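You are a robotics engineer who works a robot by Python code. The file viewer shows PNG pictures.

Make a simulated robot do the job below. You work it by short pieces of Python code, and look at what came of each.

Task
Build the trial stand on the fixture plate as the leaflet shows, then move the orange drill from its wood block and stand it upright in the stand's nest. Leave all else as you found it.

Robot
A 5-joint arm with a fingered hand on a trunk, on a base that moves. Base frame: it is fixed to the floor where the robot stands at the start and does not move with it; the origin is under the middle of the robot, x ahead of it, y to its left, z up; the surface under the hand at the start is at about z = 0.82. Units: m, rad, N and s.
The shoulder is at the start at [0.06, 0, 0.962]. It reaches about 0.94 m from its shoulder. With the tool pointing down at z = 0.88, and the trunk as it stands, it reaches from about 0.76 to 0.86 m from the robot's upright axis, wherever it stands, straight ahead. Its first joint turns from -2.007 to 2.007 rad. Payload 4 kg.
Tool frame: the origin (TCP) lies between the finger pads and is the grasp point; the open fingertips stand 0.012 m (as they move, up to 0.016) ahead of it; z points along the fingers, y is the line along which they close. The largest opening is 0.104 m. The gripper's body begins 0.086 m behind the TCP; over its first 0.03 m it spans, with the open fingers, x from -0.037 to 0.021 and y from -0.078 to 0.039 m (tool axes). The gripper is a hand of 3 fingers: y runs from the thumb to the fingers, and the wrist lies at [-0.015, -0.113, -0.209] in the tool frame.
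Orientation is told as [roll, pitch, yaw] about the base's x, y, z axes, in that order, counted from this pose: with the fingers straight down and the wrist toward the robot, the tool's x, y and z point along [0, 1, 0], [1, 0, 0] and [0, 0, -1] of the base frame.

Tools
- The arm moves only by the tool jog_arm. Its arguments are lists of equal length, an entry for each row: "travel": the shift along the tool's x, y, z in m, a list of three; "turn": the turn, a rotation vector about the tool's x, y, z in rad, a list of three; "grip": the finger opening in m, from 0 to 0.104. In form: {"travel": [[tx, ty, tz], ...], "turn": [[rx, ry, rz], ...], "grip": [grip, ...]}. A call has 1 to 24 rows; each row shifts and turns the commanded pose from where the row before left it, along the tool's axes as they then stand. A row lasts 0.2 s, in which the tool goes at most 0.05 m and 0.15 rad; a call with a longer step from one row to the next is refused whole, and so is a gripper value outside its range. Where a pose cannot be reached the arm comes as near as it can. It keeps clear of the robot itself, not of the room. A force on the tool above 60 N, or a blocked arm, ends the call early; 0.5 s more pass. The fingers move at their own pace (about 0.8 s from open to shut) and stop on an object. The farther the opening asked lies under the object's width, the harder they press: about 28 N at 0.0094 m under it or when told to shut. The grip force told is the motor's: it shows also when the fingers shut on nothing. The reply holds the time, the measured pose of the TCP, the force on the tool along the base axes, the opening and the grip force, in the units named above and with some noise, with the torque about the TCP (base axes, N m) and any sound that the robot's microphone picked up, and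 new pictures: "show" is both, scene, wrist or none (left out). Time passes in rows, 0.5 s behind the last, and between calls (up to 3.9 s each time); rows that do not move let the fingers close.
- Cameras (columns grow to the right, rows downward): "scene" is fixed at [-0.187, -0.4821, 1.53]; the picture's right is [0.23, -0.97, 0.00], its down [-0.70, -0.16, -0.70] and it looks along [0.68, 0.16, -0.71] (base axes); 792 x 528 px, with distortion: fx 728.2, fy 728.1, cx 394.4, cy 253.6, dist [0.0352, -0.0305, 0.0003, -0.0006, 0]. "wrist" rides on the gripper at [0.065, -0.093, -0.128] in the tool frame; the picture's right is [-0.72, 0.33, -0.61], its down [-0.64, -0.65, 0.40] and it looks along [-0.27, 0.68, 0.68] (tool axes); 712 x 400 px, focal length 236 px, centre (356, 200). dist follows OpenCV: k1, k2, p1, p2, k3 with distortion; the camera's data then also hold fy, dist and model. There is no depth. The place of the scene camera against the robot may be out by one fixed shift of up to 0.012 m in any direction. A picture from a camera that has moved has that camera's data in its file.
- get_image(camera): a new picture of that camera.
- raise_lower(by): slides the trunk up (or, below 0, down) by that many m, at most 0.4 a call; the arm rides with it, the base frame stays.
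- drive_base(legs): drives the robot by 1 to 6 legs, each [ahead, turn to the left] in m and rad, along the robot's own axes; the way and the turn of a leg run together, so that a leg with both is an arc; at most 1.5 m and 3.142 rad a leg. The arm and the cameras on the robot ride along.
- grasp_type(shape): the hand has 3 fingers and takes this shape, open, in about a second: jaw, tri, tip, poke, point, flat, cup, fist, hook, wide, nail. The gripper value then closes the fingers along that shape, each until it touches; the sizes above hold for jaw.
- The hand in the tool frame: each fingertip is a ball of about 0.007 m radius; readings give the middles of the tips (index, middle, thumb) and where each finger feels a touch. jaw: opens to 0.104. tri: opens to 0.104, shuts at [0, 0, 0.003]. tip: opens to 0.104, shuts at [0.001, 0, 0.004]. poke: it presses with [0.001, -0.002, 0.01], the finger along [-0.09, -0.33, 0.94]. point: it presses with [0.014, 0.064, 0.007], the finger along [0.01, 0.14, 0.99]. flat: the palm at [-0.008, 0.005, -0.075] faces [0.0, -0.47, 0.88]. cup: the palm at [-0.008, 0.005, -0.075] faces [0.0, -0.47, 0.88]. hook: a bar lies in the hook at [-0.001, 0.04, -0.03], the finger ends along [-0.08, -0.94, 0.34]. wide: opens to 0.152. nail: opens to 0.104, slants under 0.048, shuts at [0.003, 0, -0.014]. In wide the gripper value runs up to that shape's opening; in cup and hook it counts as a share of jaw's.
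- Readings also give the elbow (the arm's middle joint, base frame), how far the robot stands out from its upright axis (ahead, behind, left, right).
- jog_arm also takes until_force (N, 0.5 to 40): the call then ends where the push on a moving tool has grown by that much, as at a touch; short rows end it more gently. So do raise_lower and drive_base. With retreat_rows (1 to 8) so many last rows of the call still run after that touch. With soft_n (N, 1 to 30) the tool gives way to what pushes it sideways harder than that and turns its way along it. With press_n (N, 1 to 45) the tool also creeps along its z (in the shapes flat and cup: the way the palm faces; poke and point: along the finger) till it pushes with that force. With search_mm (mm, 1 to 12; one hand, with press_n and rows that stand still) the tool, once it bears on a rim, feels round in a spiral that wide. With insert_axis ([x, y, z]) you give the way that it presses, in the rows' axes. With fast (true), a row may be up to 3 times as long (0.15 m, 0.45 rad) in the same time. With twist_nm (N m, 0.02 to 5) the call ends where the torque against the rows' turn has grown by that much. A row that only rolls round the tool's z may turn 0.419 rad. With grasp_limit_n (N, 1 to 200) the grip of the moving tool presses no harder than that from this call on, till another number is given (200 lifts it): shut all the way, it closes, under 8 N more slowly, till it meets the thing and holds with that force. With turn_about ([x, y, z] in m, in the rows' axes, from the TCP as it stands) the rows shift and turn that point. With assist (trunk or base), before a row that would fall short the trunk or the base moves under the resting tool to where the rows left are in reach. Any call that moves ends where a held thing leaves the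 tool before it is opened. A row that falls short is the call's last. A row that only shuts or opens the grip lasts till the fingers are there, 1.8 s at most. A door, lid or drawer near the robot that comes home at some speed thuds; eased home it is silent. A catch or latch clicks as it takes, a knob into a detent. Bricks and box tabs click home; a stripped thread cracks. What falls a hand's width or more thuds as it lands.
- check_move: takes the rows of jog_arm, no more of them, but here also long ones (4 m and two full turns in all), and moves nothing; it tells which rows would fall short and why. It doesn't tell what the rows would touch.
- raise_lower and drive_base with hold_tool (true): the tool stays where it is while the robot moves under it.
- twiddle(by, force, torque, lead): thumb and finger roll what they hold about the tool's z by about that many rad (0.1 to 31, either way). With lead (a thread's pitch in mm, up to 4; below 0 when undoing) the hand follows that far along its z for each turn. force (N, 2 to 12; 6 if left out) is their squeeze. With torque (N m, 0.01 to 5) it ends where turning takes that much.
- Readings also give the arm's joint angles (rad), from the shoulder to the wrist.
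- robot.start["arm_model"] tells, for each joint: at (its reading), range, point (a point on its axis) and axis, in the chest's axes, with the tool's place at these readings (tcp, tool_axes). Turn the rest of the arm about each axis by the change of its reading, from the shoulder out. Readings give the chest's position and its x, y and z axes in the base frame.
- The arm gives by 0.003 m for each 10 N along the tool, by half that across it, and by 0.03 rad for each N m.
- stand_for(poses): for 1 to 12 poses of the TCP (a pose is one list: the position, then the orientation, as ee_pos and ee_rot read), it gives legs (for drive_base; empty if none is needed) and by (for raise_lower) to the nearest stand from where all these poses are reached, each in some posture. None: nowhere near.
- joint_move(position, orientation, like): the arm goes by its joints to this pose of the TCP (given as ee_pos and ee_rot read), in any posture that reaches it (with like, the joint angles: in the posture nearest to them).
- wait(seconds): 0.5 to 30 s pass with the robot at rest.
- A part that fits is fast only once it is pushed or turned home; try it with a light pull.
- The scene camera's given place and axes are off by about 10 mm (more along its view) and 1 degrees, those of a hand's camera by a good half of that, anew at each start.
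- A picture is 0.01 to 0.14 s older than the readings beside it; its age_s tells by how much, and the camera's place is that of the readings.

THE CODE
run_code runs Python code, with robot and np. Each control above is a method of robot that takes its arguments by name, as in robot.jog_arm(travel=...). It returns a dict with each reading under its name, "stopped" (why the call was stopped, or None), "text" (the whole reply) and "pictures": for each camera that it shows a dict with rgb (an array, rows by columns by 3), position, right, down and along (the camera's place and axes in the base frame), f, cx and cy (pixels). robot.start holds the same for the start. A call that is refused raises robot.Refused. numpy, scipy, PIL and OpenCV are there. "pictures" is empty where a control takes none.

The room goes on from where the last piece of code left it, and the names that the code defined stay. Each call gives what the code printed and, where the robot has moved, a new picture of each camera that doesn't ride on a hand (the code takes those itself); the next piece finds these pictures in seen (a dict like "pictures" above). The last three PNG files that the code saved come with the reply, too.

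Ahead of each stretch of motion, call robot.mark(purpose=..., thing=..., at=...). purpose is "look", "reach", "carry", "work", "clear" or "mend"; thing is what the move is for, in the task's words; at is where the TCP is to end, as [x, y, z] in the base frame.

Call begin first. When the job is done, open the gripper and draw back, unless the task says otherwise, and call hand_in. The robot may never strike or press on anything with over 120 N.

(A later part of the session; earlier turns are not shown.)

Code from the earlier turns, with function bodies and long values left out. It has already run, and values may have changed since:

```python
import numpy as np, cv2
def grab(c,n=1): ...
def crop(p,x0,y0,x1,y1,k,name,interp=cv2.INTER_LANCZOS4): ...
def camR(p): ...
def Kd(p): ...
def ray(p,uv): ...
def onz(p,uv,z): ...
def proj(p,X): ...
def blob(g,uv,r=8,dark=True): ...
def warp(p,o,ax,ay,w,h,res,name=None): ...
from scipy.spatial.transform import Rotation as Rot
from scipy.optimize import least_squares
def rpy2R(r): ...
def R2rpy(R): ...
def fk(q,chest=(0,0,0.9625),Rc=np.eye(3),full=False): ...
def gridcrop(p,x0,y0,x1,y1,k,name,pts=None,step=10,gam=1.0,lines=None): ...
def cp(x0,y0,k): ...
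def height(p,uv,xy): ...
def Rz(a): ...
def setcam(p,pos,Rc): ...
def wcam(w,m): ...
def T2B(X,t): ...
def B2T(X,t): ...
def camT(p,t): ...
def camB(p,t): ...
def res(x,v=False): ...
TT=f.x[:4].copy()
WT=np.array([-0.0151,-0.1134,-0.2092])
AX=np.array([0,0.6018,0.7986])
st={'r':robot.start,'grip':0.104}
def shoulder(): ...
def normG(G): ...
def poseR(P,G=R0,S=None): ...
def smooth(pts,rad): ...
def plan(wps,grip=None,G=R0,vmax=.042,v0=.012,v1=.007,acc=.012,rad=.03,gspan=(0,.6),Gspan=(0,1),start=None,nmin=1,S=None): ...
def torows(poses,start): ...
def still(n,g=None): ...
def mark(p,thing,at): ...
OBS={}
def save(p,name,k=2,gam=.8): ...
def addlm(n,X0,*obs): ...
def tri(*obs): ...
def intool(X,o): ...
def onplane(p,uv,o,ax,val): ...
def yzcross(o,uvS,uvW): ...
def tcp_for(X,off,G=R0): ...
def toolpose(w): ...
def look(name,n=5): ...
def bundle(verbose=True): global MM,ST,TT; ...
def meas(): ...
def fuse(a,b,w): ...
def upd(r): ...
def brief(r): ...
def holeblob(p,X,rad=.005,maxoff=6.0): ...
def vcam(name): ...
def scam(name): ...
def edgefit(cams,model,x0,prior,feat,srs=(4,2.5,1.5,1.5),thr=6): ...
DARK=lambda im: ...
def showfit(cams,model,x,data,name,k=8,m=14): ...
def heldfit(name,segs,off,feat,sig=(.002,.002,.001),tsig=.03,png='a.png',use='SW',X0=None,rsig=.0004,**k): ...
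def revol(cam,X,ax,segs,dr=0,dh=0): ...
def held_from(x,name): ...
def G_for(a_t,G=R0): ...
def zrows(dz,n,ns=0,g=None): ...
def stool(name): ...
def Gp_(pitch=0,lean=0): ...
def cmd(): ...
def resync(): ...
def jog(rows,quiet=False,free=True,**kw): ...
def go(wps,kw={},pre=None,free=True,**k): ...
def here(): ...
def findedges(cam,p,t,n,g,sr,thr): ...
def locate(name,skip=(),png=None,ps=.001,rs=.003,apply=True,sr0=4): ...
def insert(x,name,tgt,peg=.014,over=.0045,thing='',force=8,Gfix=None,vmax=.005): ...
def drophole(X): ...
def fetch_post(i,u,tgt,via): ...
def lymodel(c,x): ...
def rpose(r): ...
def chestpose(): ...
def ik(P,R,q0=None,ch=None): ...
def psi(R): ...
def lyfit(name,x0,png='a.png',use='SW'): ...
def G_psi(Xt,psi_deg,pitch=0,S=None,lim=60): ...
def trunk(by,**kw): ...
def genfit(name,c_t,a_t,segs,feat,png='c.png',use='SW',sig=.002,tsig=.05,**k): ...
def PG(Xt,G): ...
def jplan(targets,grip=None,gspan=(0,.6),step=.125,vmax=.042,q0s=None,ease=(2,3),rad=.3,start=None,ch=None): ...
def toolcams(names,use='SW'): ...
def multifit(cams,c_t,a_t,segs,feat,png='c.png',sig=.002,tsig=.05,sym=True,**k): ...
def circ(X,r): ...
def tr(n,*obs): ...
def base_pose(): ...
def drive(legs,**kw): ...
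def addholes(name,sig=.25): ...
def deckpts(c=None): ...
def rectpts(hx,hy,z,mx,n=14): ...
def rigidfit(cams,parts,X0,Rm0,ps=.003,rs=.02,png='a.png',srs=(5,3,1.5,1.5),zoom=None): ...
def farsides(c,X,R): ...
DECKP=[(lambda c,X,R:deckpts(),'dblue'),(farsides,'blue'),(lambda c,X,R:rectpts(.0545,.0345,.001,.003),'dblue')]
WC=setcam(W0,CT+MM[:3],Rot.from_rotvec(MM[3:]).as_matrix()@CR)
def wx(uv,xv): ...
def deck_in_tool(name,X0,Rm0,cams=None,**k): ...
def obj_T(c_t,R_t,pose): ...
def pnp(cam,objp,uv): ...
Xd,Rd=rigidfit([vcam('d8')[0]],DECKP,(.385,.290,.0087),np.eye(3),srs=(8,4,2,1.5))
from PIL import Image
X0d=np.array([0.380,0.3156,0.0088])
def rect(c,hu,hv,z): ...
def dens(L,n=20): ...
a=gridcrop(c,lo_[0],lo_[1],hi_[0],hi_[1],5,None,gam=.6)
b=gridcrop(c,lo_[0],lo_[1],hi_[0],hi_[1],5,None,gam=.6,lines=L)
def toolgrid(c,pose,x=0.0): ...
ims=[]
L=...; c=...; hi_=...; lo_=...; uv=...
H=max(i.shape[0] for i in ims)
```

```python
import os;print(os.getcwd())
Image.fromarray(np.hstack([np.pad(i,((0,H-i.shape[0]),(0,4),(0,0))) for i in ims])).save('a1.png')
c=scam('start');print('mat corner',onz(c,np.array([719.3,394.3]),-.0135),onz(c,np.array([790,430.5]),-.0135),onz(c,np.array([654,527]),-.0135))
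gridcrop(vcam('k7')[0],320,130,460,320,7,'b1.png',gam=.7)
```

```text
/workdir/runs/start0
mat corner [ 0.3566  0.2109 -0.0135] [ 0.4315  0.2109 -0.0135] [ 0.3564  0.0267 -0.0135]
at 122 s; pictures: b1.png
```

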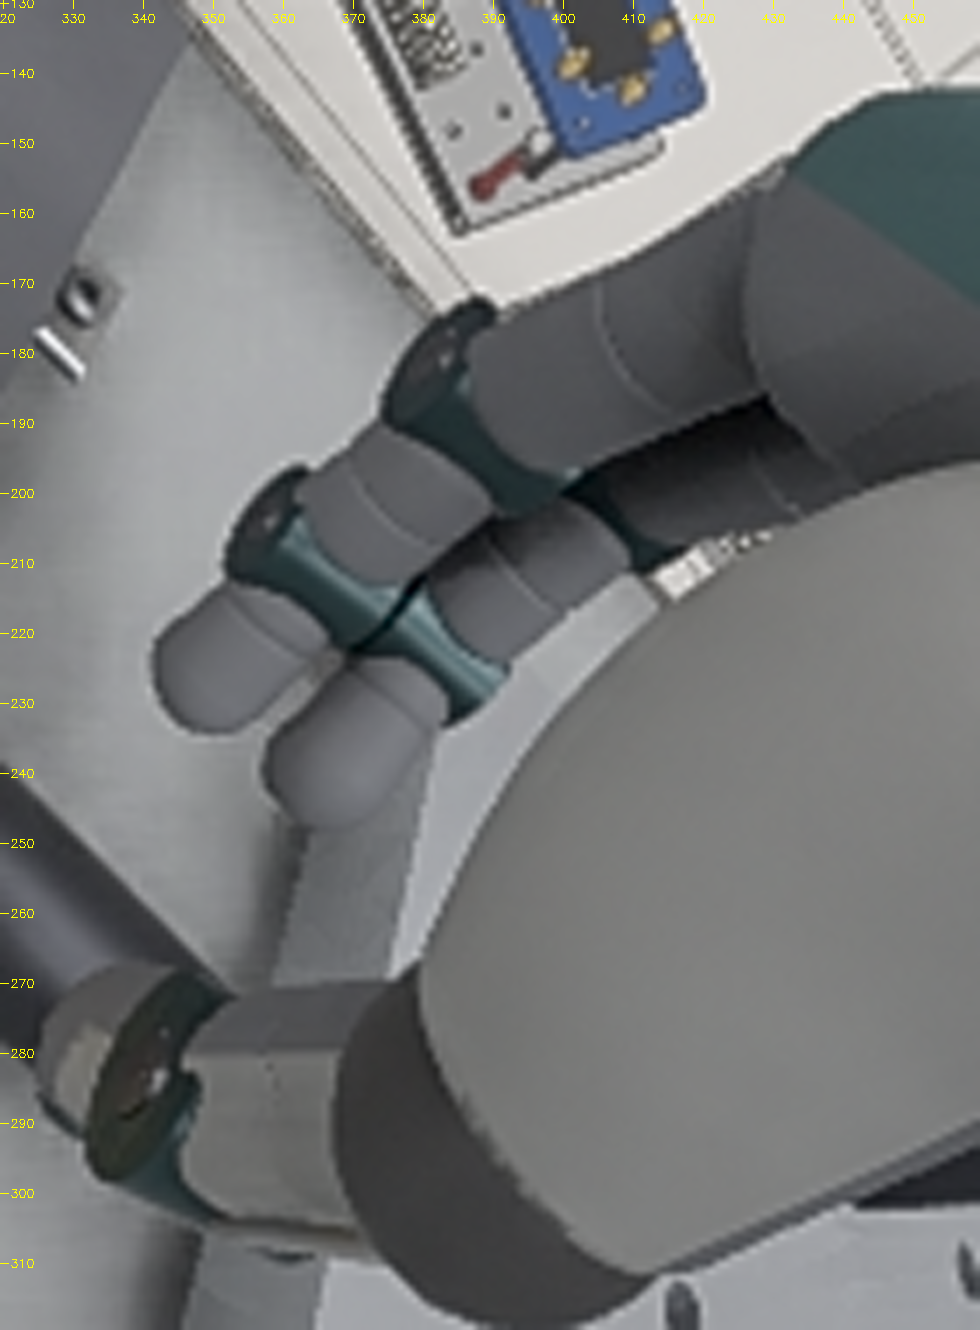

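View /workdir/runs/start0/a1.png

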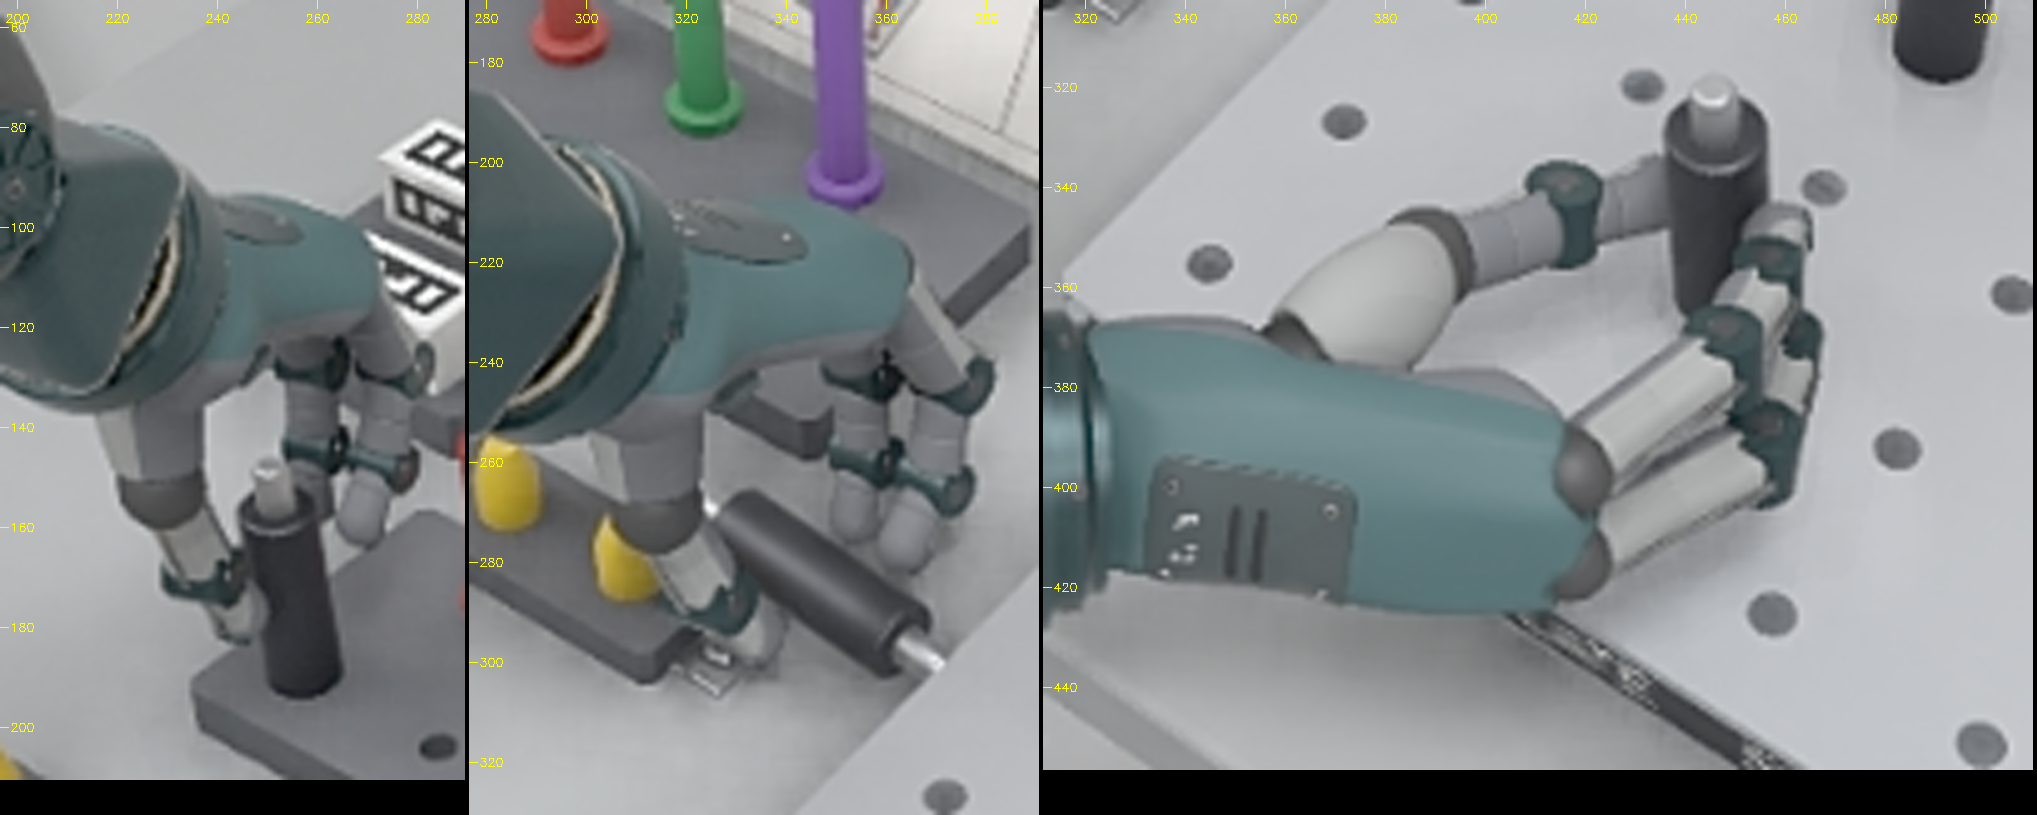

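```python
cw,pw=vcam('k7');cs=scam('k8');ps_=vcam('k8')[1]
def tri2(uw,us):
    def res(x): return np.r_[(proj(cw,B2T(pw[0]+pw[1]@x,TT))-uw)*1,(proj(cs,B2T(ps_[0]+ps_[1]@x,TT))-us)*1.5]
    f=least_squares(res,[0,.02,-.02]);return f.x.round(4),np.abs(f.fun).max().round(1)
for n_,uw,us in [('itip',(350.5,225),(354,270.5)),('mtip',(366,238.5),(364,276)),('iDIP',(367,210.5),(354.5,259.5)),('iPIP',(391,189),(354,242)),('mDIP',(380.5,222),(368.5,263)),('mPIP',(407,204),(373,244)),('tIP',(348,292),(324.5,288.5)),('tMCP',(388,290),(314,271))]:
    print(n_,tri2(np.array(uw),np.array(us)))
print(OBS['k7']['r']['fingertips'])
print(WC)
```

```text
itip (array([0.0083, 0.0213, 0.0034]), np.float64(0.8))
mtip (array([-0.0088,  0.0219,  0.0043]), np.float64(0.7))
iDIP (array([ 0.0086,  0.0272, -0.0124]), np.float64(0.5))
iPIP (array([ 0.0103,  0.034 , -0.0358]), np.float64(0.6))
mDIP (array([-0.0083,  0.0337, -0.0082]), np.float64(1.0))
mPIP (array([-0.0106,  0.0449, -0.0309]), np.float64(2.6))
tIP (array([ 0.0005, -0.0327, -0.0147]), np.float64(0.3))
tMCP (array([ 0.0019, -0.0382, -0.0485]), np.float64(1.3))
[[0.0082, 0.0211, 0.0047], [-0.0087, 0.0213, 0.0027], [0.0, -0.0215, 0.0034]]
{'position': array([ 0.065 , -0.0888, -0.1248]), 'right': array([-0.7108,  0.3259, -0.6235]), 'down': array([-0.6505, -0.642 ,  0.4059]), 'along': array([-0.268 ,  0.694 ,  0.6683]), 'f': 236.3, 'cx': 356.0, 'cy': 200.0, 'age_s': 0.046, 'rgb': array([[[114. , 113.7, 113.7],
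        [113.2, 113.2, 113.3],
        [112.7, 113. , 113.5],
        ...,
        [171.7, 172.1, 173.4],
        [172.4, 172.5, 173.7],
        [172.1, 172.3, 173.8]],

       [[114.6, 114.9, 114.7],
        [112.7, 112.9, 112.8],
        [113.2, 113.3, 113.7],
        ...,
        [172. , 172.2, 173.4],
        [172. , 172. , 173.4],
        [172.1, 172.3, 173.8]],

       [[113.8, 114.2, 114.2],
        [113.6, 113.6, 113.8],
        [113.6, 113.3, 113.7],
        ...,
        [172. , 172.1, 173.6],
        [172.4, 172.4, 174. ],
        [171.5, 172.3, 173.3]],

       ...,

       [[135.2, 136.7, 139.4],
        [134.6, 136. , 139. ],
        [136. , 137.8, 140.7],
        ...,
        [ 25.4,  36.9,  38.6],
        [ 25.3,  36.8,  38.6],
        [ 25.4,  36.6,  38.3]],

       [[135.3, 136.8, 139.6],
        [134.4, 136. , 139. ],
        [134.4, 136. , 139. ],
        ...,
        [ 25.3,  36.9,  38.3],
        [ 25.4,  36.9,  38.3],
        [ 25.5,  36.6,  38.4]],

       [[134.4, 136.2, 139.4],
        [134.6, 136. , 139.1],
        [134.8, 136.5, 139.4],
        ...,
        [ 25.9,  37.5,  38.7],
        [ 25.4,  36.5,  38. ],
        [ 25. ,  36.1,  37.7]]], shape=(400, 712, 3), dtype=float32), 'tp': (array([0.5644, 0.0088, 0.9537]), array([[ 0.0041,  1.    , -0.0001],
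       [ 1.    , -0.0041, -0.006 ],
       [-0.006 , -0.0001, -1.    ]]))}
at 122 s; pictures: none, as the robot has not moved
```

```python
RT=Rz(TT[3])
def chest_at(ahead=0.,dz=0.):
    c,Rc=chestpose();return c+Rc[:,0]*ahead+np.array([0,0,dz]),Rc
def flipq(Xt,p,q7,off=(0,0,0),ch=None,q0=None):
    """joints with tool point off at Xt (T), pitch p (deg from vertical, as if roll=pi), roll joint q7"""
    c,Rc=chestpose() if ch is None else ch;P=T2B(Xt,TT);tot=np.pi-np.radians(p-37.0)
    def full(x): return np.array([x[0],x[1],0,x[2],0,tot-x[1]-x[2],q7])
    def res(x):
        a,r=fk(full(x),c,Rc);return a+r@np.array(off)-P
    f=least_squares(res,[1.6,.8,1.4] if q0 is None else np.array(q0)[[0,1,3]]);return full(f.x),np.linalg.norm(f.fun)
def poseT(pose): return B2T(pose[0],TT),RT.T@pose[1]
ch1=chest_at(.15)
for q7 in(2.985,-2.985):
  for p in(50,104):
    q,e=flipq([.354,.234,0 if p<60 else .1],p,q7,ch=ch1);X,R=poseT(fk(q,*ch1))
    print(q7,p,q.round(3),round(e,4),'x',R[:,0].round(3),'z',R[:,2].round(3),'pitch',np.degrees(np.arccos(-R[2,2])).round(1))
FING=dict(i=[([.0085,.0215,.004],.007),([.0086,.0272,-.0124],.0075),([.0103,.034,-.0358],.0085),([.012,.018,-.074],.0095)],
          m=[([-.0088,.0217,.004],.007),([-.0085,.0337,-.0082],.0075),([-.012,.0449,-.0309],.0085),([-.012,.022,-.072],.0095)],
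          t=[([0,-.022,.003],.008),([.0005,-.0327,-.0147],.009),([.002,-.039,-.049],.011),([.002,-.04,-.09],.016)])
def spheres(F_=FING):
    out={}
    for k,ch_ in F_.items():
        P=[];r=[]
        for (a,ra),(b,rb) in zip(ch_[:-1],ch_[1:]):
            for s in np.linspace(0,1,12): P.append(np.array(a)*(1-s)+np.array(b)*s);r.append(ra*(1-s)+rb*s)
        out[k]=(np.array(P),np.array(r))
    return out
SPH=spheres()
def dbox(P,lo_,hi_):
    d=np.maximum(np.array(lo_)-P,P-np.array(hi_));return np.linalg.norm(np.maximum(d,0),axis=1)+np.minimum(d.max(1),0)
BOX=dict(table=([-.56,-.083,-.06],[1.5,.58,-.022]),mat=([.3566,-.05,-.03],[.63,.2109,-.0135]),deck=([.2914,.2202,-.0022],[.4814,.3602,.0088]),riser=([.325,.276,-.03],[.435,.356,-.0022]),plate=([-.025,-.025,-.03],[.275,.175,0]))
def clear_(X,R,boxes=BOX):
    o={}
    for k,(P,r) in SPH.items():
        W_=X+P@R.T
        for b,(l,h) in boxes.items():
            d=(dbox(W_,l,h)-r).min()
            if d<.008:o[k+'-'+b]=round(d*1000,1)
    return o
```

```text
2.985 50 [1.878 0.962 0.    1.347 0.    0.606 2.985] 0.0 x [ 0.976 -0.214  0.035] z [ 0.185  0.742 -0.645] pitch 49.9
2.985 104 [ 1.878  0.826  0.     1.922  0.    -0.776  2.985] 0.0 x [ 0.944 -0.299  0.144] z [0.261 0.936 0.235] pitch 103.6
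-2.985 50 [ 1.862  0.971  0.     1.324  0.     0.619 -2.985] 0.0 x [ 0.875 -0.483 -0.035] z [ 0.35   0.68  -0.645] pitch 49.9
-2.985 104 [ 1.862  0.817  0.     1.92   0.    -0.765 -2.985] 0.0 x [ 0.906 -0.398 -0.144] z [0.422 0.876 0.235] pitch 103.6
at 122 s; pictures: none, as the robot has not moved
```

```python
Q7=-2.98
FM=np.array([0,.0216,.004])
for ah in(.15,.2):
 ch1=chest_at(ah)
 for p in(44,47,50,53,56,59):
    q,e=flipq([.358,.232,-.012],p,Q7,off=FM,ch=ch1);X,R=poseT(fk(q,*ch1))
    low=min(((X+P@R.T)[:,2]-r).min() for P,r in SPH.values());X=X+[0,0,-.022+.0008-low]
    for dv in np.arange(-.02,.03,.0005):
        c_=clear_(X+[0,dv,0],R)
        if min(c_.get('i-deck',9),c_.get('m-deck',9))<0:break
    Xf=X+[0,dv,0];print(ah,p,'q1',q[0].round(2),'F',(Xf+R@FM).round(4),'depth i,m',[round((Xf+R@np.array(FING[k][0][0]))[1]-.2202,4) for k in'im'],c_)
```

```text
0.15 44 q1 1.87 F [ 0.358   0.2305 -0.0141] depth i,m [np.float64(0.0061), np.float64(0.0146)] {'i-table': np.float64(0.8), 'i-mat': np.float64(-0.3), 'i-deck': np.float64(-0.1), 'm-table': np.float64(1.0), 'm-deck': np.float64(2.8), 't-deck': np.float64(0.0)}
0.15 47 q1 1.87 F [ 0.358   0.231  -0.0134] depth i,m [np.float64(0.0066), np.float64(0.0151)] {'i-table': np.float64(1.4), 'i-mat': np.float64(-0.4), 'i-deck': np.float64(-0.2), 'm-table': np.float64(0.8), 'm-deck': np.float64(3.0), 't-deck': np.float64(2.2)}
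0.15 50 q1 1.87 F [ 0.358   0.231  -0.0126] depth i,m [np.float64(0.0066), np.float64(0.0151)] {'i-table': np.float64(2.1), 'i-mat': np.float64(-0.5), 'i-deck': np.float64(-0.2), 'm-table': np.float64(0.8), 'm-deck': np.float64(3.2), 't-deck': np.float64(4.5)}
0.15 53 q1 1.87 F [ 0.358   0.2305 -0.0118] depth i,m [np.float64(0.0062), np.float64(0.0146)] {'i-table': np.float64(2.9), 'i-mat': np.float64(-0.8), 'i-deck': np.float64(-0.1), 'm-table': np.float64(0.8), 'm-deck': np.float64(2.3), 't-deck': np.float64(6.7)}
0.15 56 q1 1.87 F [ 0.358  0.23  -0.011] depth i,m [np.float64(0.0057), np.float64(0.0141)] {'i-table': np.float64(3.6), 'i-mat': np.float64(-1.0), 'i-deck': np.float64(-0.1), 'm-table': np.float64(0.8), 'm-deck': np.float64(1.4)}
0.15 59 q1 1.87 F [ 0.358   0.229  -0.0102] depth i,m [np.float64(0.0047), np.float64(0.0131)] {'i-table': np.float64(4.4), 'i-mat': np.float64(-1.3), 'i-deck': np.float64(-0.1), 'm-table': np.float64(0.8), 'm-deck': np.float64(0.6)}
0.2 44 q1 1.94 F [ 0.358   0.231  -0.0141] depth i,m [np.float64(0.0061), np.float64(0.0156)] {'i-table': np.float64(0.8), 'i-mat': np.float64(-0.1), 'i-deck': np.float64(-0.3), 'm-table': np.float64(1.0), 'm-deck': np.float64(1.9), 't-deck': np.float64(0.0)}
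0.2 47 q1 1.94 F [ 0.358   0.231  -0.0134] depth i,m [np.float64(0.0061), np.float64(0.0156)] {'i-table': np.float64(1.4), 'i-mat': np.float64(-0.4), 'i-deck': np.float64(-0.1), 'm-table': np.float64(0.8), 'm-deck': np.float64(2.4), 't-deck': np.float64(2.2)}
0.2 50 q1 1.94 F [ 0.358   0.231  -0.0126] depth i,m [np.float64(0.0061), np.float64(0.0156)] {'i-table': np.float64(2.1), 'i-mat': np.float64(-0.5), 'i-deck': np.float64(-0.1), 'm-table': np.float64(0.8), 'm-deck': np.float64(2.7), 't-deck': np.float64(4.5)}
0.2 53 q1 1.94 F [ 0.358   0.2305 -0.0118] depth i,m [np.float64(0.0057), np.float64(0.0151)] {'i-table': np.float64(2.9), 'i-mat': np.float64(-0.8), 'i-deck': np.float64(-0.1), 'm-table': np.float64(0.8), 'm-deck': np.float64(2.3), 't-deck': np.float64(6.7)}
0.2 56 q1 1.94 F [ 0.358  0.23  -0.011] depth i,m [np.float64(0.0052), np.float64(0.0146)] {'i-table': np.float64(3.6), 'i-mat': np.float64(-1.0), 'i-deck': np.float64(-0.1), 'm-table': np.float64(0.8), 'm-deck': np.float64(1.4)}
0.2 59 q1 1.94 F [ 0.358   0.2295 -0.0102] depth i,m [np.float64(0.0047), np.float64(0.0141)] {'i-table': np.float64(4.4), 'i-mat': np.float64(-1.2), 'i-deck': np.float64(-0.2), 'm-table': np.float64(0.8), 'm-deck': np.float64(0.6)}
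at 122 s; pictures: none, as the robot has not moved
```

```python
ch1=chest_at(.14)
for eps in(9,20,30,40,50):
 for p in(47,52,57,62):
    q,e=flipq([.352,.232,-.012],p,-np.pi+np.radians(eps),off=FM,ch=ch1);X,R=poseT(fk(q,*ch1))
    low=min(((X+P@R.T)[:,2]-r).min() for P,r in SPH.values());X=X+[0,0,-.022+.001-low]
    for dv in np.arange(-.02,.04,.0005):
        c_=clear_(X+[0,dv,0],R)
        if min(c_.get('i-deck',9),c_.get('m-deck',9))<0:break
    Xf=X+[0,dv,0];print(eps,p,'head',np.degrees(np.arctan2(-R[0,2],R[1,2])).round(0),'F',(Xf+R@FM).round(4),'depth i,m',[float(round((Xf+R@np.array(FING[k][0][0]))[1]-.2202,4)) for k in'im'],{k:float(v) for k,v in c_.items()})
```

```text
9 47 head -27.0 F [ 0.352   0.2305 -0.0132] depth i,m [0.0063, 0.0144] {'i-table': 1.6, 'i-mat': 0.4, 'i-deck': -0.1, 'm-table': 1.0, 'm-deck': 3.2, 't-deck': 2.5}
9 52 head -26.0 F [ 0.352   0.23   -0.0119] depth i,m [0.0058, 0.0139] {'i-table': 2.9, 'i-mat': 0.1, 'i-deck': -0.1, 'm-table': 1.0, 'm-deck': 2.4, 't-deck': 6.2}
9 57 head -26.0 F [ 0.352   0.229  -0.0105] depth i,m [0.0049, 0.0129] {'i-table': 4.1, 'i-mat': -0.3, 'i-deck': -0.2, 'm-table': 1.0, 'm-deck': 0.9}
9 62 head -26.0 F [ 0.352   0.214  -0.0092] depth i,m [-0.0101, -0.0022] {'i-table': 5.3, 'i-mat': -3.2, 'i-deck': 5.6, 'm-table': 1.0, 'm-mat': 7.9, 'm-deck': -0.1}
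20 47 head -36.0 F [ 0.352   0.2315 -0.0136] depth i,m [0.006, 0.0168] {'i-table': 1.0, 'i-mat': 1.8, 'i-deck': -0.1, 'm-table': 1.1, 'm-deck': 0.9, 't-deck': 1.8}
20 52 head -34.0 F [ 0.352   0.2325 -0.0125] depth i,m [0.0071, 0.0177] {'i-table': 1.8, 'i-mat': 2.2, 'i-deck': -0.2, 'm-table': 1.0, 'm-deck': 1.4, 't-deck': 5.1}
20 57 head -34.0 F [ 0.352   0.233  -0.0113] depth i,m [0.0076, 0.0181] {'i-table': 2.7, 'i-mat': 2.2, 'i-deck': -0.2, 'm-table': 1.0, 'm-deck': 1.2}
20 62 head -33.0 F [ 0.352   0.214  -0.0102] depth i,m [-0.0113, -0.0009] {'i-table': 3.7, 'i-mat': -4.8, 'i-deck': 7.5, 'm-table': 1.0, 'm-mat': 7.9, 'm-deck': -0.1}
30 47 head -44.0 F [ 0.352   0.228  -0.0133] depth i,m [0.0015, 0.0143] {'i-table': 1.0, 'i-mat': 0.4, 'i-deck': 1.7, 'm-table': 1.8, 'm-deck': -0.3, 't-deck': 1.6}
30 52 head -42.0 F [ 0.352   0.2305 -0.013 ] depth i,m [0.0041, 0.0168] {'i-table': 1.0, 'i-mat': 2.0, 'i-deck': 1.2, 'm-table': 1.2, 'm-deck': -0.1, 't-deck': 4.0}
30 57 head -41.0 F [ 0.352   0.234  -0.0122] depth i,m [0.0077, 0.0202] {'i-table': 1.4, 'i-mat': 4.2, 'i-deck': 0.3, 'm-table': 1.0, 'm-deck': -0.3, 't-deck': 6.5}
30 62 head -39.0 F [ 0.352   0.2355 -0.0113] depth i,m [0.0093, 0.0215] {'i-table': 2.0, 'i-mat': 5.1, 'i-deck': 0.4, 'm-table': 1.0, 'm-deck': -0.3}
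40 47 head -52.0 F [ 0.352   0.2215 -0.0131] depth i,m [-0.0059, 0.0087] {'i-table': 1.0, 'i-mat': -4.1, 'i-deck': 5.7, 'm-table': 2.5, 'm-deck': -0.1, 't-deck': 1.3}
40 52 head -50.0 F [ 0.352   0.223  -0.0127] depth i,m [-0.0043, 0.0101] {'i-table': 1.0, 'i-mat': -2.9, 'i-deck': 5.0, 'm-table': 2.3, 'm-deck': -0.1, 't-deck': 3.4}
40 57 head -48.0 F [ 0.352   0.225  -0.0122] depth i,m [-0.0021, 0.012] {'i-table': 1.0, 'i-mat': -1.3, 'i-deck': 4.3, 'm-table': 2.0, 'm-deck': -0.1, 't-deck': 5.4}
40 62 head -46.0 F [ 0.352   0.228  -0.0118] depth i,m [0.001, 0.0148] {'i-table': 1.0, 'i-mat': 1.0, 'i-deck': 3.4, 'm-table': 1.8, 'm-deck': -0.2, 't-deck': 7.0}
50 47 head -60.0 F [ 0.352   0.2155 -0.0129] depth i,m [-0.0125, 0.0034] {'i-table': 1.0, 'i-mat': -5.6, 'm-table': 3.2, 'm-deck': -0.1, 't-deck': 0.7}
50 52 head -57.0 F [ 0.352   0.2165 -0.0124] depth i,m [-0.0114, 0.0043] {'i-table': 1.0, 'i-mat': -5.6, 'm-table': 3.3, 'm-deck': -0.2, 't-deck': 2.6}
50 57 head -55.0 F [ 0.352   0.2175 -0.0118] depth i,m [-0.0102, 0.0051] {'i-table': 1.0, 'i-mat': -5.7, 'm-table': 3.5, 'm-deck': -0.3, 't-deck': 4.3}
50 62 head -53.0 F [ 0.352   0.212  -0.0113] depth i,m [-0.0155, -0.0006] {'i-table': 1.0, 'i-mat': -5.7, 'm-table': 3.5, 'm-mat': 5.8, 'm-deck': -0.6}
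at 122 s; pictures: none, as the robot has not moved
```

```python
mark('clear','blue deck',[.384,.305,.105])
r=go([[.384,.308,.06],[.384,.305,.105]],G=normG(cmd()[1]),grip=.12)
r=upd(robot.grasp_type(shape='tri'));st['grip']=.104;brief(r)
mark('reach','blue deck',[.30,.31,.105])
r=drive([[.14,-.078]])
print(r['joint angles'])
look('m1',1)
```

```text
t 123.3 stop None T [0.3826 0.3049 0.1046] tilt [-0.148 -0.002] F [-0.2, -1.4, -0.3] w 0.1171 0.0
    meas-plan [-1.7 -0.2 -0.5] [-0.001 -0.002  0.001]
t 124.2 stop None T [0.3825 0.3054 0.1048] tilt [-0.149 -0.004] F [0.1, -0.7, 0.1] w 0.0973 0.0
t 126.0 stop None T [0.2951 0.3115 0.1048] tilt [-0.151 -0.005] F [-0.5, 0.7, 0.2] w 0.0973 0.0
base (array([ 0.1703, -0.3926]), np.float64(82.25793859318146)) shoulder [ 0.1109 -0.3846  0.268 ]
[1.702, 0.855, 0.0, 1.251, 0.0, 0.37, -0.243]
at 127 s; pictures: scene
```

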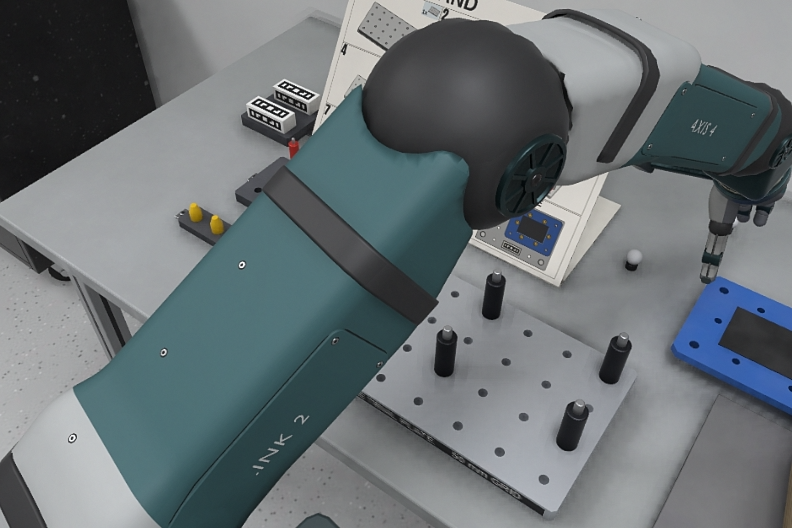

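```python
look('m1',3)
c=vcam('m1')[0];print(c['position'])
Xd2,Rd2=rigidfit([scam('m1')],DECKP,Xd,Rd,ps=.002,rs=.01,png='a.png')
save(c,'b.png')
```

```text
[0.2059 0.2285 0.2179]
rigid [0.3855 0.2899 0.0095] rot [-0.0039  0.0014  0.0015] inl 163 / 167 sd [0.0001 0.0011 0.0011 0.0026 0.0037 0.0021]
at 130 s; pictures: a.png, b.png
```

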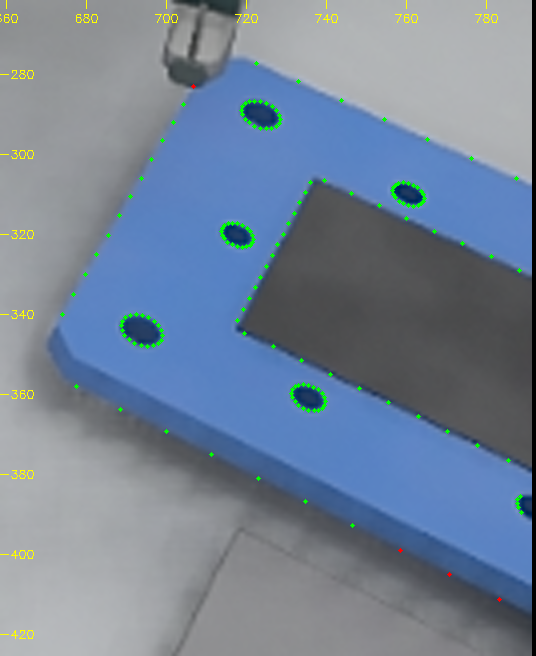

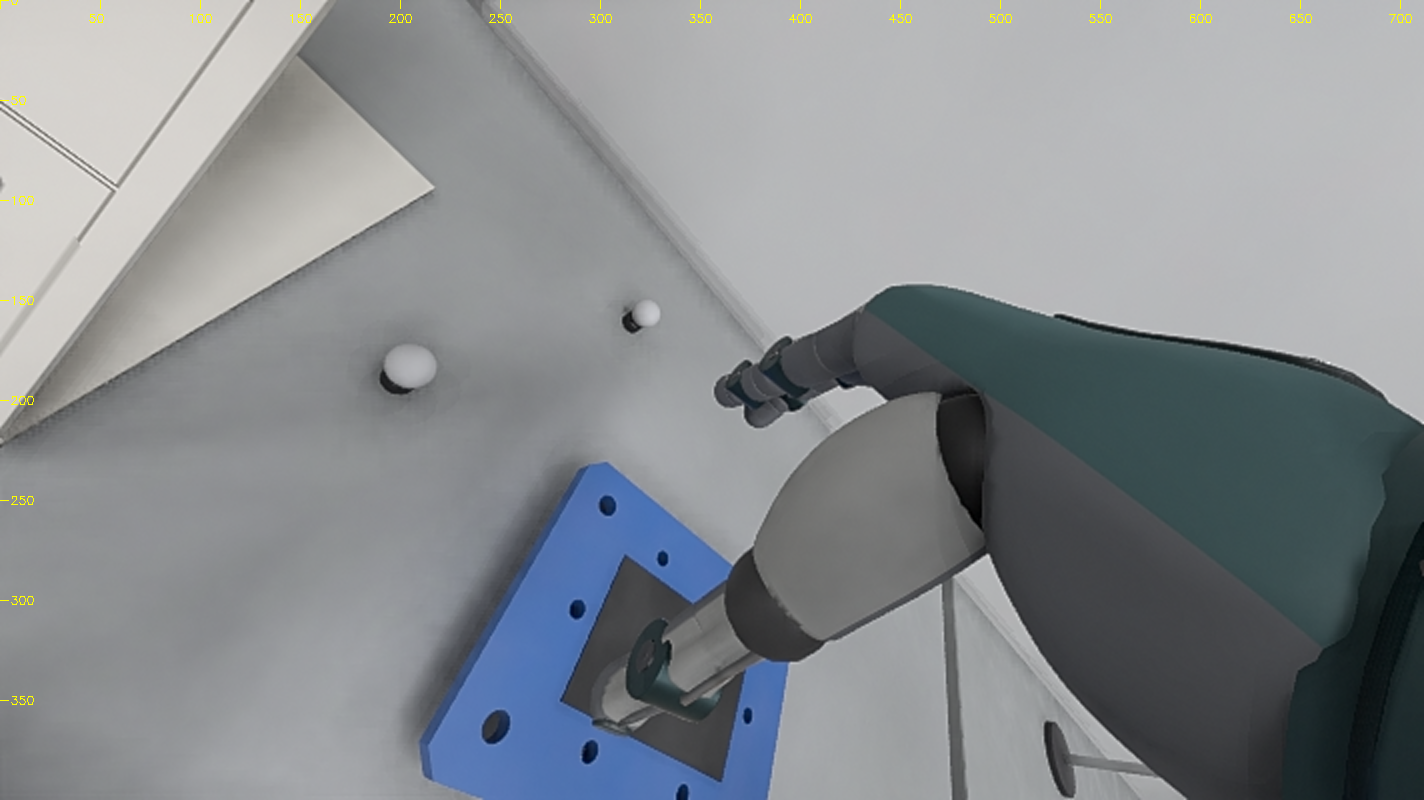

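```python
BODY=dict(FING)
BODY['p1']=[([.010,.016,-.076],.013),([-.002,-.045,-.122],.016)]
BODY['p2']=[([-.014,.020,-.074],.013),([-.018,-.045,-.122],.016)]
BODY['h']=[(WT+AX*.085,.039),(WT+AX*.03,.045),(WT,.058)]
BODY['c']=[([.0,-.07,-.15],.02),([.07,-.098,-.135],.03)]
SB=spheres(BODY)
def openbody(w):
    B_={k:[(np.array(a,float),r) for a,r in v] for k,v in BODY.items()};d=(w-.03)/2
    for k,s in(('i',1),('m',1),('t',-1)):
        for j,f in enumerate((1,.8,.5)): B_[k][j][0][1]+=s*d*f
    return spheres(B_)
def dcap(P,a,b,r):
    a,b=np.array(a,float),np.array(b,float);t=np.clip((P-a)@(b-a)/((b-a)@(b-a)),0,1);return np.linalg.norm(P-a-t[:,None]*(b-a),axis=1)-r
CAP={f'post{i}':([u,v,0],[u,v,.062],.01) for i,(u,v) in enumerate([(.1,.05),(.1,.15),(.25,.05),(.25,.15)])}
CAP.update(dbody=([.478,.17,.235],[.51,-.01,.24],.035),dgrip=([.503,.06,.2],[.505,.06,.1],.03),ball1=([.201,.342,-.02],[.201,.342,0],.009),ball2=([.276,.481,-.02],[.276,.481,0],.009))
BOX.update(block=([.444,-.03,-.02],[.6,.19,.072]),batt=([.455,.02,.07],[.55,.14,.135]))
def dleaf(P):
    a=np.array([.25,-.022]);b=np.array([.42,.275]);q=P[:,1:];t=np.clip((q-a)@(b-a)/((b-a)@(b-a)),0,1);d=np.linalg.norm(q-a-t[:,None]*(b-a),axis=1)
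    return np.hypot(d,np.maximum(0,np.maximum(P[:,0]-.141,-.277-P[:,0])))
def clearall(poses,grips=None,thr=.015,skip=()):
    o={}
    for n,pose in enumerate(poses):
        X,R=poseT(pose);S_=SB if grips is None else openbody(grips[n])
        for k,(P,r) in S_.items():
            W_=X+P@R.T
            ds={b:dbox(W_,*v) for b,v in BOX.items()};ds.update({b:dcap(W_,*v) for b,v in CAP.items()});ds['leaf']=dleaf(W_)
            for b,d in ds.items():
                if b in skip: continue
                d=(d-r).min()
                if d<thr and d*1000<o.get(k+'-'+b,(99,))[0]:o[k+'-'+b]=(float(round(d*1000,1)),n)
    return o
def q7e(eps): return -np.pi+np.radians(eps)
def qrows(qs,grip=None,gspan=(0,.6),step=.135,vmax=.042,ease=(2,3),rad=.3,corr=None):
    """joint path from the present commanded pose through qs"""
    ch=chestpose();P0_,R0_=cmd();q0=np.array(st['r']['joint angles']);corr_=(lambda p:p) if corr is None else corr
    if corr is None: q0,_=ik(P0_,R0_,None,ch)
    qs=[q0]+list(qs);Q=smooth(qs,rad) if len(qs)>2 else np.array(qs)
    L=np.r_[0,np.cumsum(np.linalg.norm(np.diff(Q,axis=0),axis=1))];ss=np.linspace(0,L[-1],200)
    Qd=np.array([np.interp(ss,L,Q[:,k]) for k in range(7)]).T;F_=[fk(q,*ch) for q in Qd]
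    d=[max(np.linalg.norm(b[0]-a[0])/vmax,Rot.from_matrix(a[1].T@b[1]).magnitude()/step) for a,b in zip(F_[:-1],F_[1:])]
    C_=np.r_[0,np.cumsum(d)];x=np.linspace(0,C_[-1],500);v=np.minimum(1,np.minimum(np.sqrt(.03+2*x/ease[0]),np.sqrt(.01+2*(C_[-1]-x)/ease[1])))
    tt=np.r_[0,np.cumsum(np.diff(x)/(.5*(v[1:]+v[:-1])))];n=int(np.ceil(tt[-1]))
    xk=np.interp(np.linspace(0,tt[-1],n+1)[1:],tt,x);poses=[corr_(fk(np.array([np.interp(a,C_,Qd[:,k]) for k in range(7)]),*ch)) for a in xk]
    tr_,tu_=torows(poses,(P0_,R0_));g0=st['grip'];g1=g0 if grip is None else grip
    gr=[float(g0+(g1-g0)*np.clip((a/C_[-1]-gspan[0])/(gspan[1]-gspan[0]),0,1)) for a in xk]
    return dict(travel=tr_,turn=tu_,grip=gr),poses
qh,e=flipq([.330,.203,.02],55,q7e(22),off=FM);print(qh,e)
q0=np.array(st['r']['joint angles']);qm,_=flipq([.338,.215,.075],50,-2.1,off=FM)
rows,poses=qrows([qm,qh],grip=.030,gspan=(0,.5),step=.146,ease=(2,3),rad=.6)
print(len(poses),np.linalg.norm(rows['turn'],axis=1).max());print(clearall(poses,rows['grip'],.03))
for p_ in poses[::3]: print(B2T(p_[0],TT),B2T(p_[0]+p_[1]@WT,TT))
for F0 in([.330,.203,-.0118],[.354,.233,-.0118]): print(clearall([fk(flipq(F0,55,q7e(22),off=FM)[0],*chestpose())]))
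```

```text
[ 1.7579  0.7725  0.      1.6037  0.      0.4512 -2.7576] 4.716932483427054e-14
20 0.13937417797009266
{'i-deck': (17.8, 19), 'm-deck': (9.8, 19), 'p2-post3': (13.3, 19), 'm-post3': (17.6, 19), 'm-plate': (21.8, 19)}
[0.2971 0.3071 0.1031] [0.271  0.198  0.3135]
[0.3136 0.2788 0.0959] [0.277  0.1925 0.3152]
[0.3298 0.2539 0.0929] [0.283  0.1865 0.3168]
[0.3426 0.2343 0.0924] [0.2889 0.1804 0.3184]
[0.3495 0.2216 0.0859] [0.2922 0.1705 0.3116]
[0.3479 0.2151 0.0661] [0.2895 0.152  0.2885]
[0.3391 0.2097 0.0422] [0.2817 0.1272 0.2584]
{'i-table': (2.3, 0), 'i-mat': (13.1, 0), 'm-table': (1.1, 0), 'm-deck': (7.5, 0), 'm-plate': (8.4, 0), 't-deck': (6.9, 0), 'p2-post3': (12.6, 0)}
{'i-table': (2.3, 0), 'i-mat': (1.6, 0), 'i-deck': (-0.2, 0), 'm-table': (1.1, 0), 'm-deck': (1.3, 0), 't-deck': (6.9, 0)}
at 130 s; pictures: none, as the robot has not moved
```

```python
mark('reach','blue deck',B2T(poses[-1][0],TT))
r=jog(rows);print(r['joint angles'],qh.round(3));print(r['text'])
look('m2',3)
Pq,Rq=fk(np.array(r['joint angles']),*chestpose());o=OBS['m2']
print('meas-fk',((o['P']-Pq)@RT*1000).round(1),(RT.T@Rot.from_matrix(o['R']@Rq.T).as_rotvec()).round(4))
save(vcam('m2')[0],'b.png')
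```

```text
t 135.0 stop None T [0.3393 0.208  0.0404] tilt [-0.196  0.93 ] F [-0.3, 0.5, -0.1] w 0.0293 0.1
    meas-plan [ 1.8 -1.1  0.9] [-0.001 -0.002 -0.004]
[1.758, 0.771, 0.0, 1.606, 0.0, 0.449, -2.754] [ 1.758  0.773  0.     1.604  0.     0.451 -2.758]
time_s: 135.0
ee_pos: [0.3398, -0.6985, 0.884]
ee_rot: [-0.196, 0.932, 1.894]
wrist_force: [-0.3, 0.5, -0.1]
ft_torque: [0.02, 0.0, 0.01]
gripper_width: 0.0293
grip_force: 0.1
shape: tri
fingertips: [[0.0095, 0.0233, 0.0041], [-0.0088, 0.0228, 0.0038], [0.0, -0.0234, 0.0033]]
joint angles: [1.758, 0.771, 0.0, 1.606, 0.0, 0.449, -2.754]
elbow: [0.0747, -0.4319, 1.3286]
joints allow a turn about the tool's z of: [0.0, 0.0]
trunk travel left (down, up): [-0.624, 0.366]
robot x, y, heading: [-0.1505, -0.3127, 1.041]
stands out: [0.286, 0.286, 0.326, 0.644]
chest position: [-0.1518, -0.3133, 1.112]
chest axes: [[0.506, 0.8625, 0.0], [-0.8625, 0.506, 0.0001], [0.0001, -0.0001, 1.0]]
meas-fk [-0.9  0.6 -0.1] [-0.0004 -0.0012  0.0008]
at 135 s; pictures: scene, b.png
```

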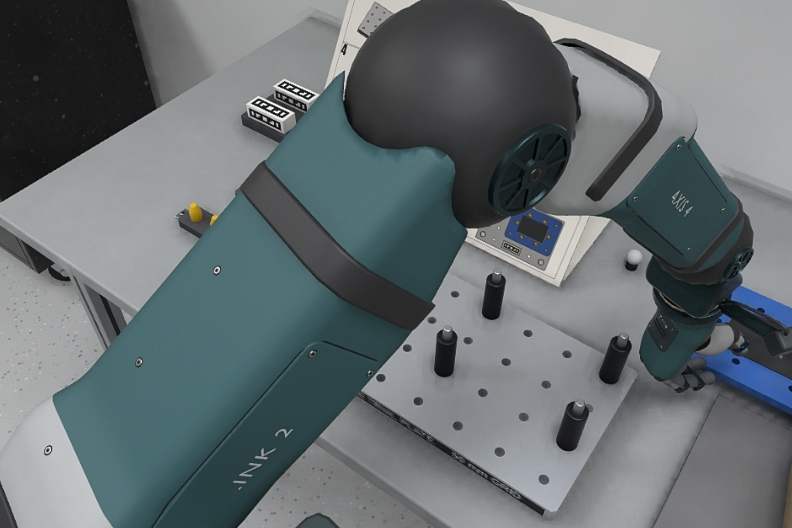

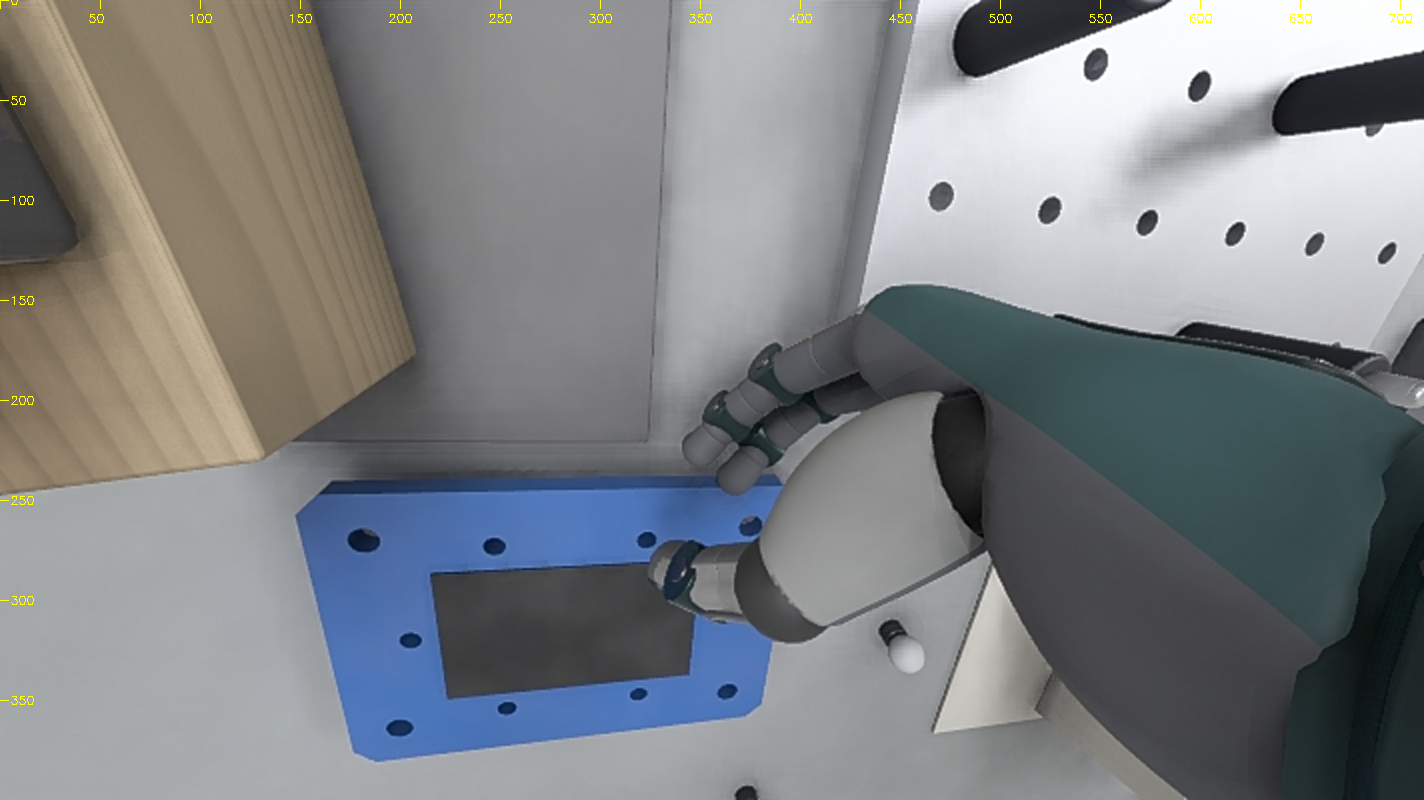

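```python
locate('m2',png='b.png',apply=False)
c=vcam('m2')[0]
Xd,Rd=rigidfit([c,scam('m2')],DECKP,Xd,Rd,ps=.002,rs=.01,png='a.png')
print('mat corner',tri([c,scam('m2')],[np.array([324,220.5]),np.array([719.3,394.3])]) if False else '', onz(c,np.array([324,220.5]),-.0135),onz(c,np.array([324,220.5]),-.019))
print(B2T(OBS['m2']['P'],TT))
```

```text
locate m2 dT mm [0.3 0.7 0. ] rot [-0.0005 -0.0011 -0.0007] edges 72 / 122 holes 8 0.09 TCP [0.3397 0.2087 0.0405]
rigid [0.3859 0.2905 0.0094] rot [-0.0007 -0.0052 -0.001 ] inl 297 / 360 sd [0.0001 0.0001 0.0001 0.0011 0.0012 0.001 ]
mat corner  [ 0.3555  0.2104 -0.0135] [ 0.355   0.2131 -0.019 ]
[0.3393 0.208  0.0404]
at 135 s; pictures: b.png, a.png
```

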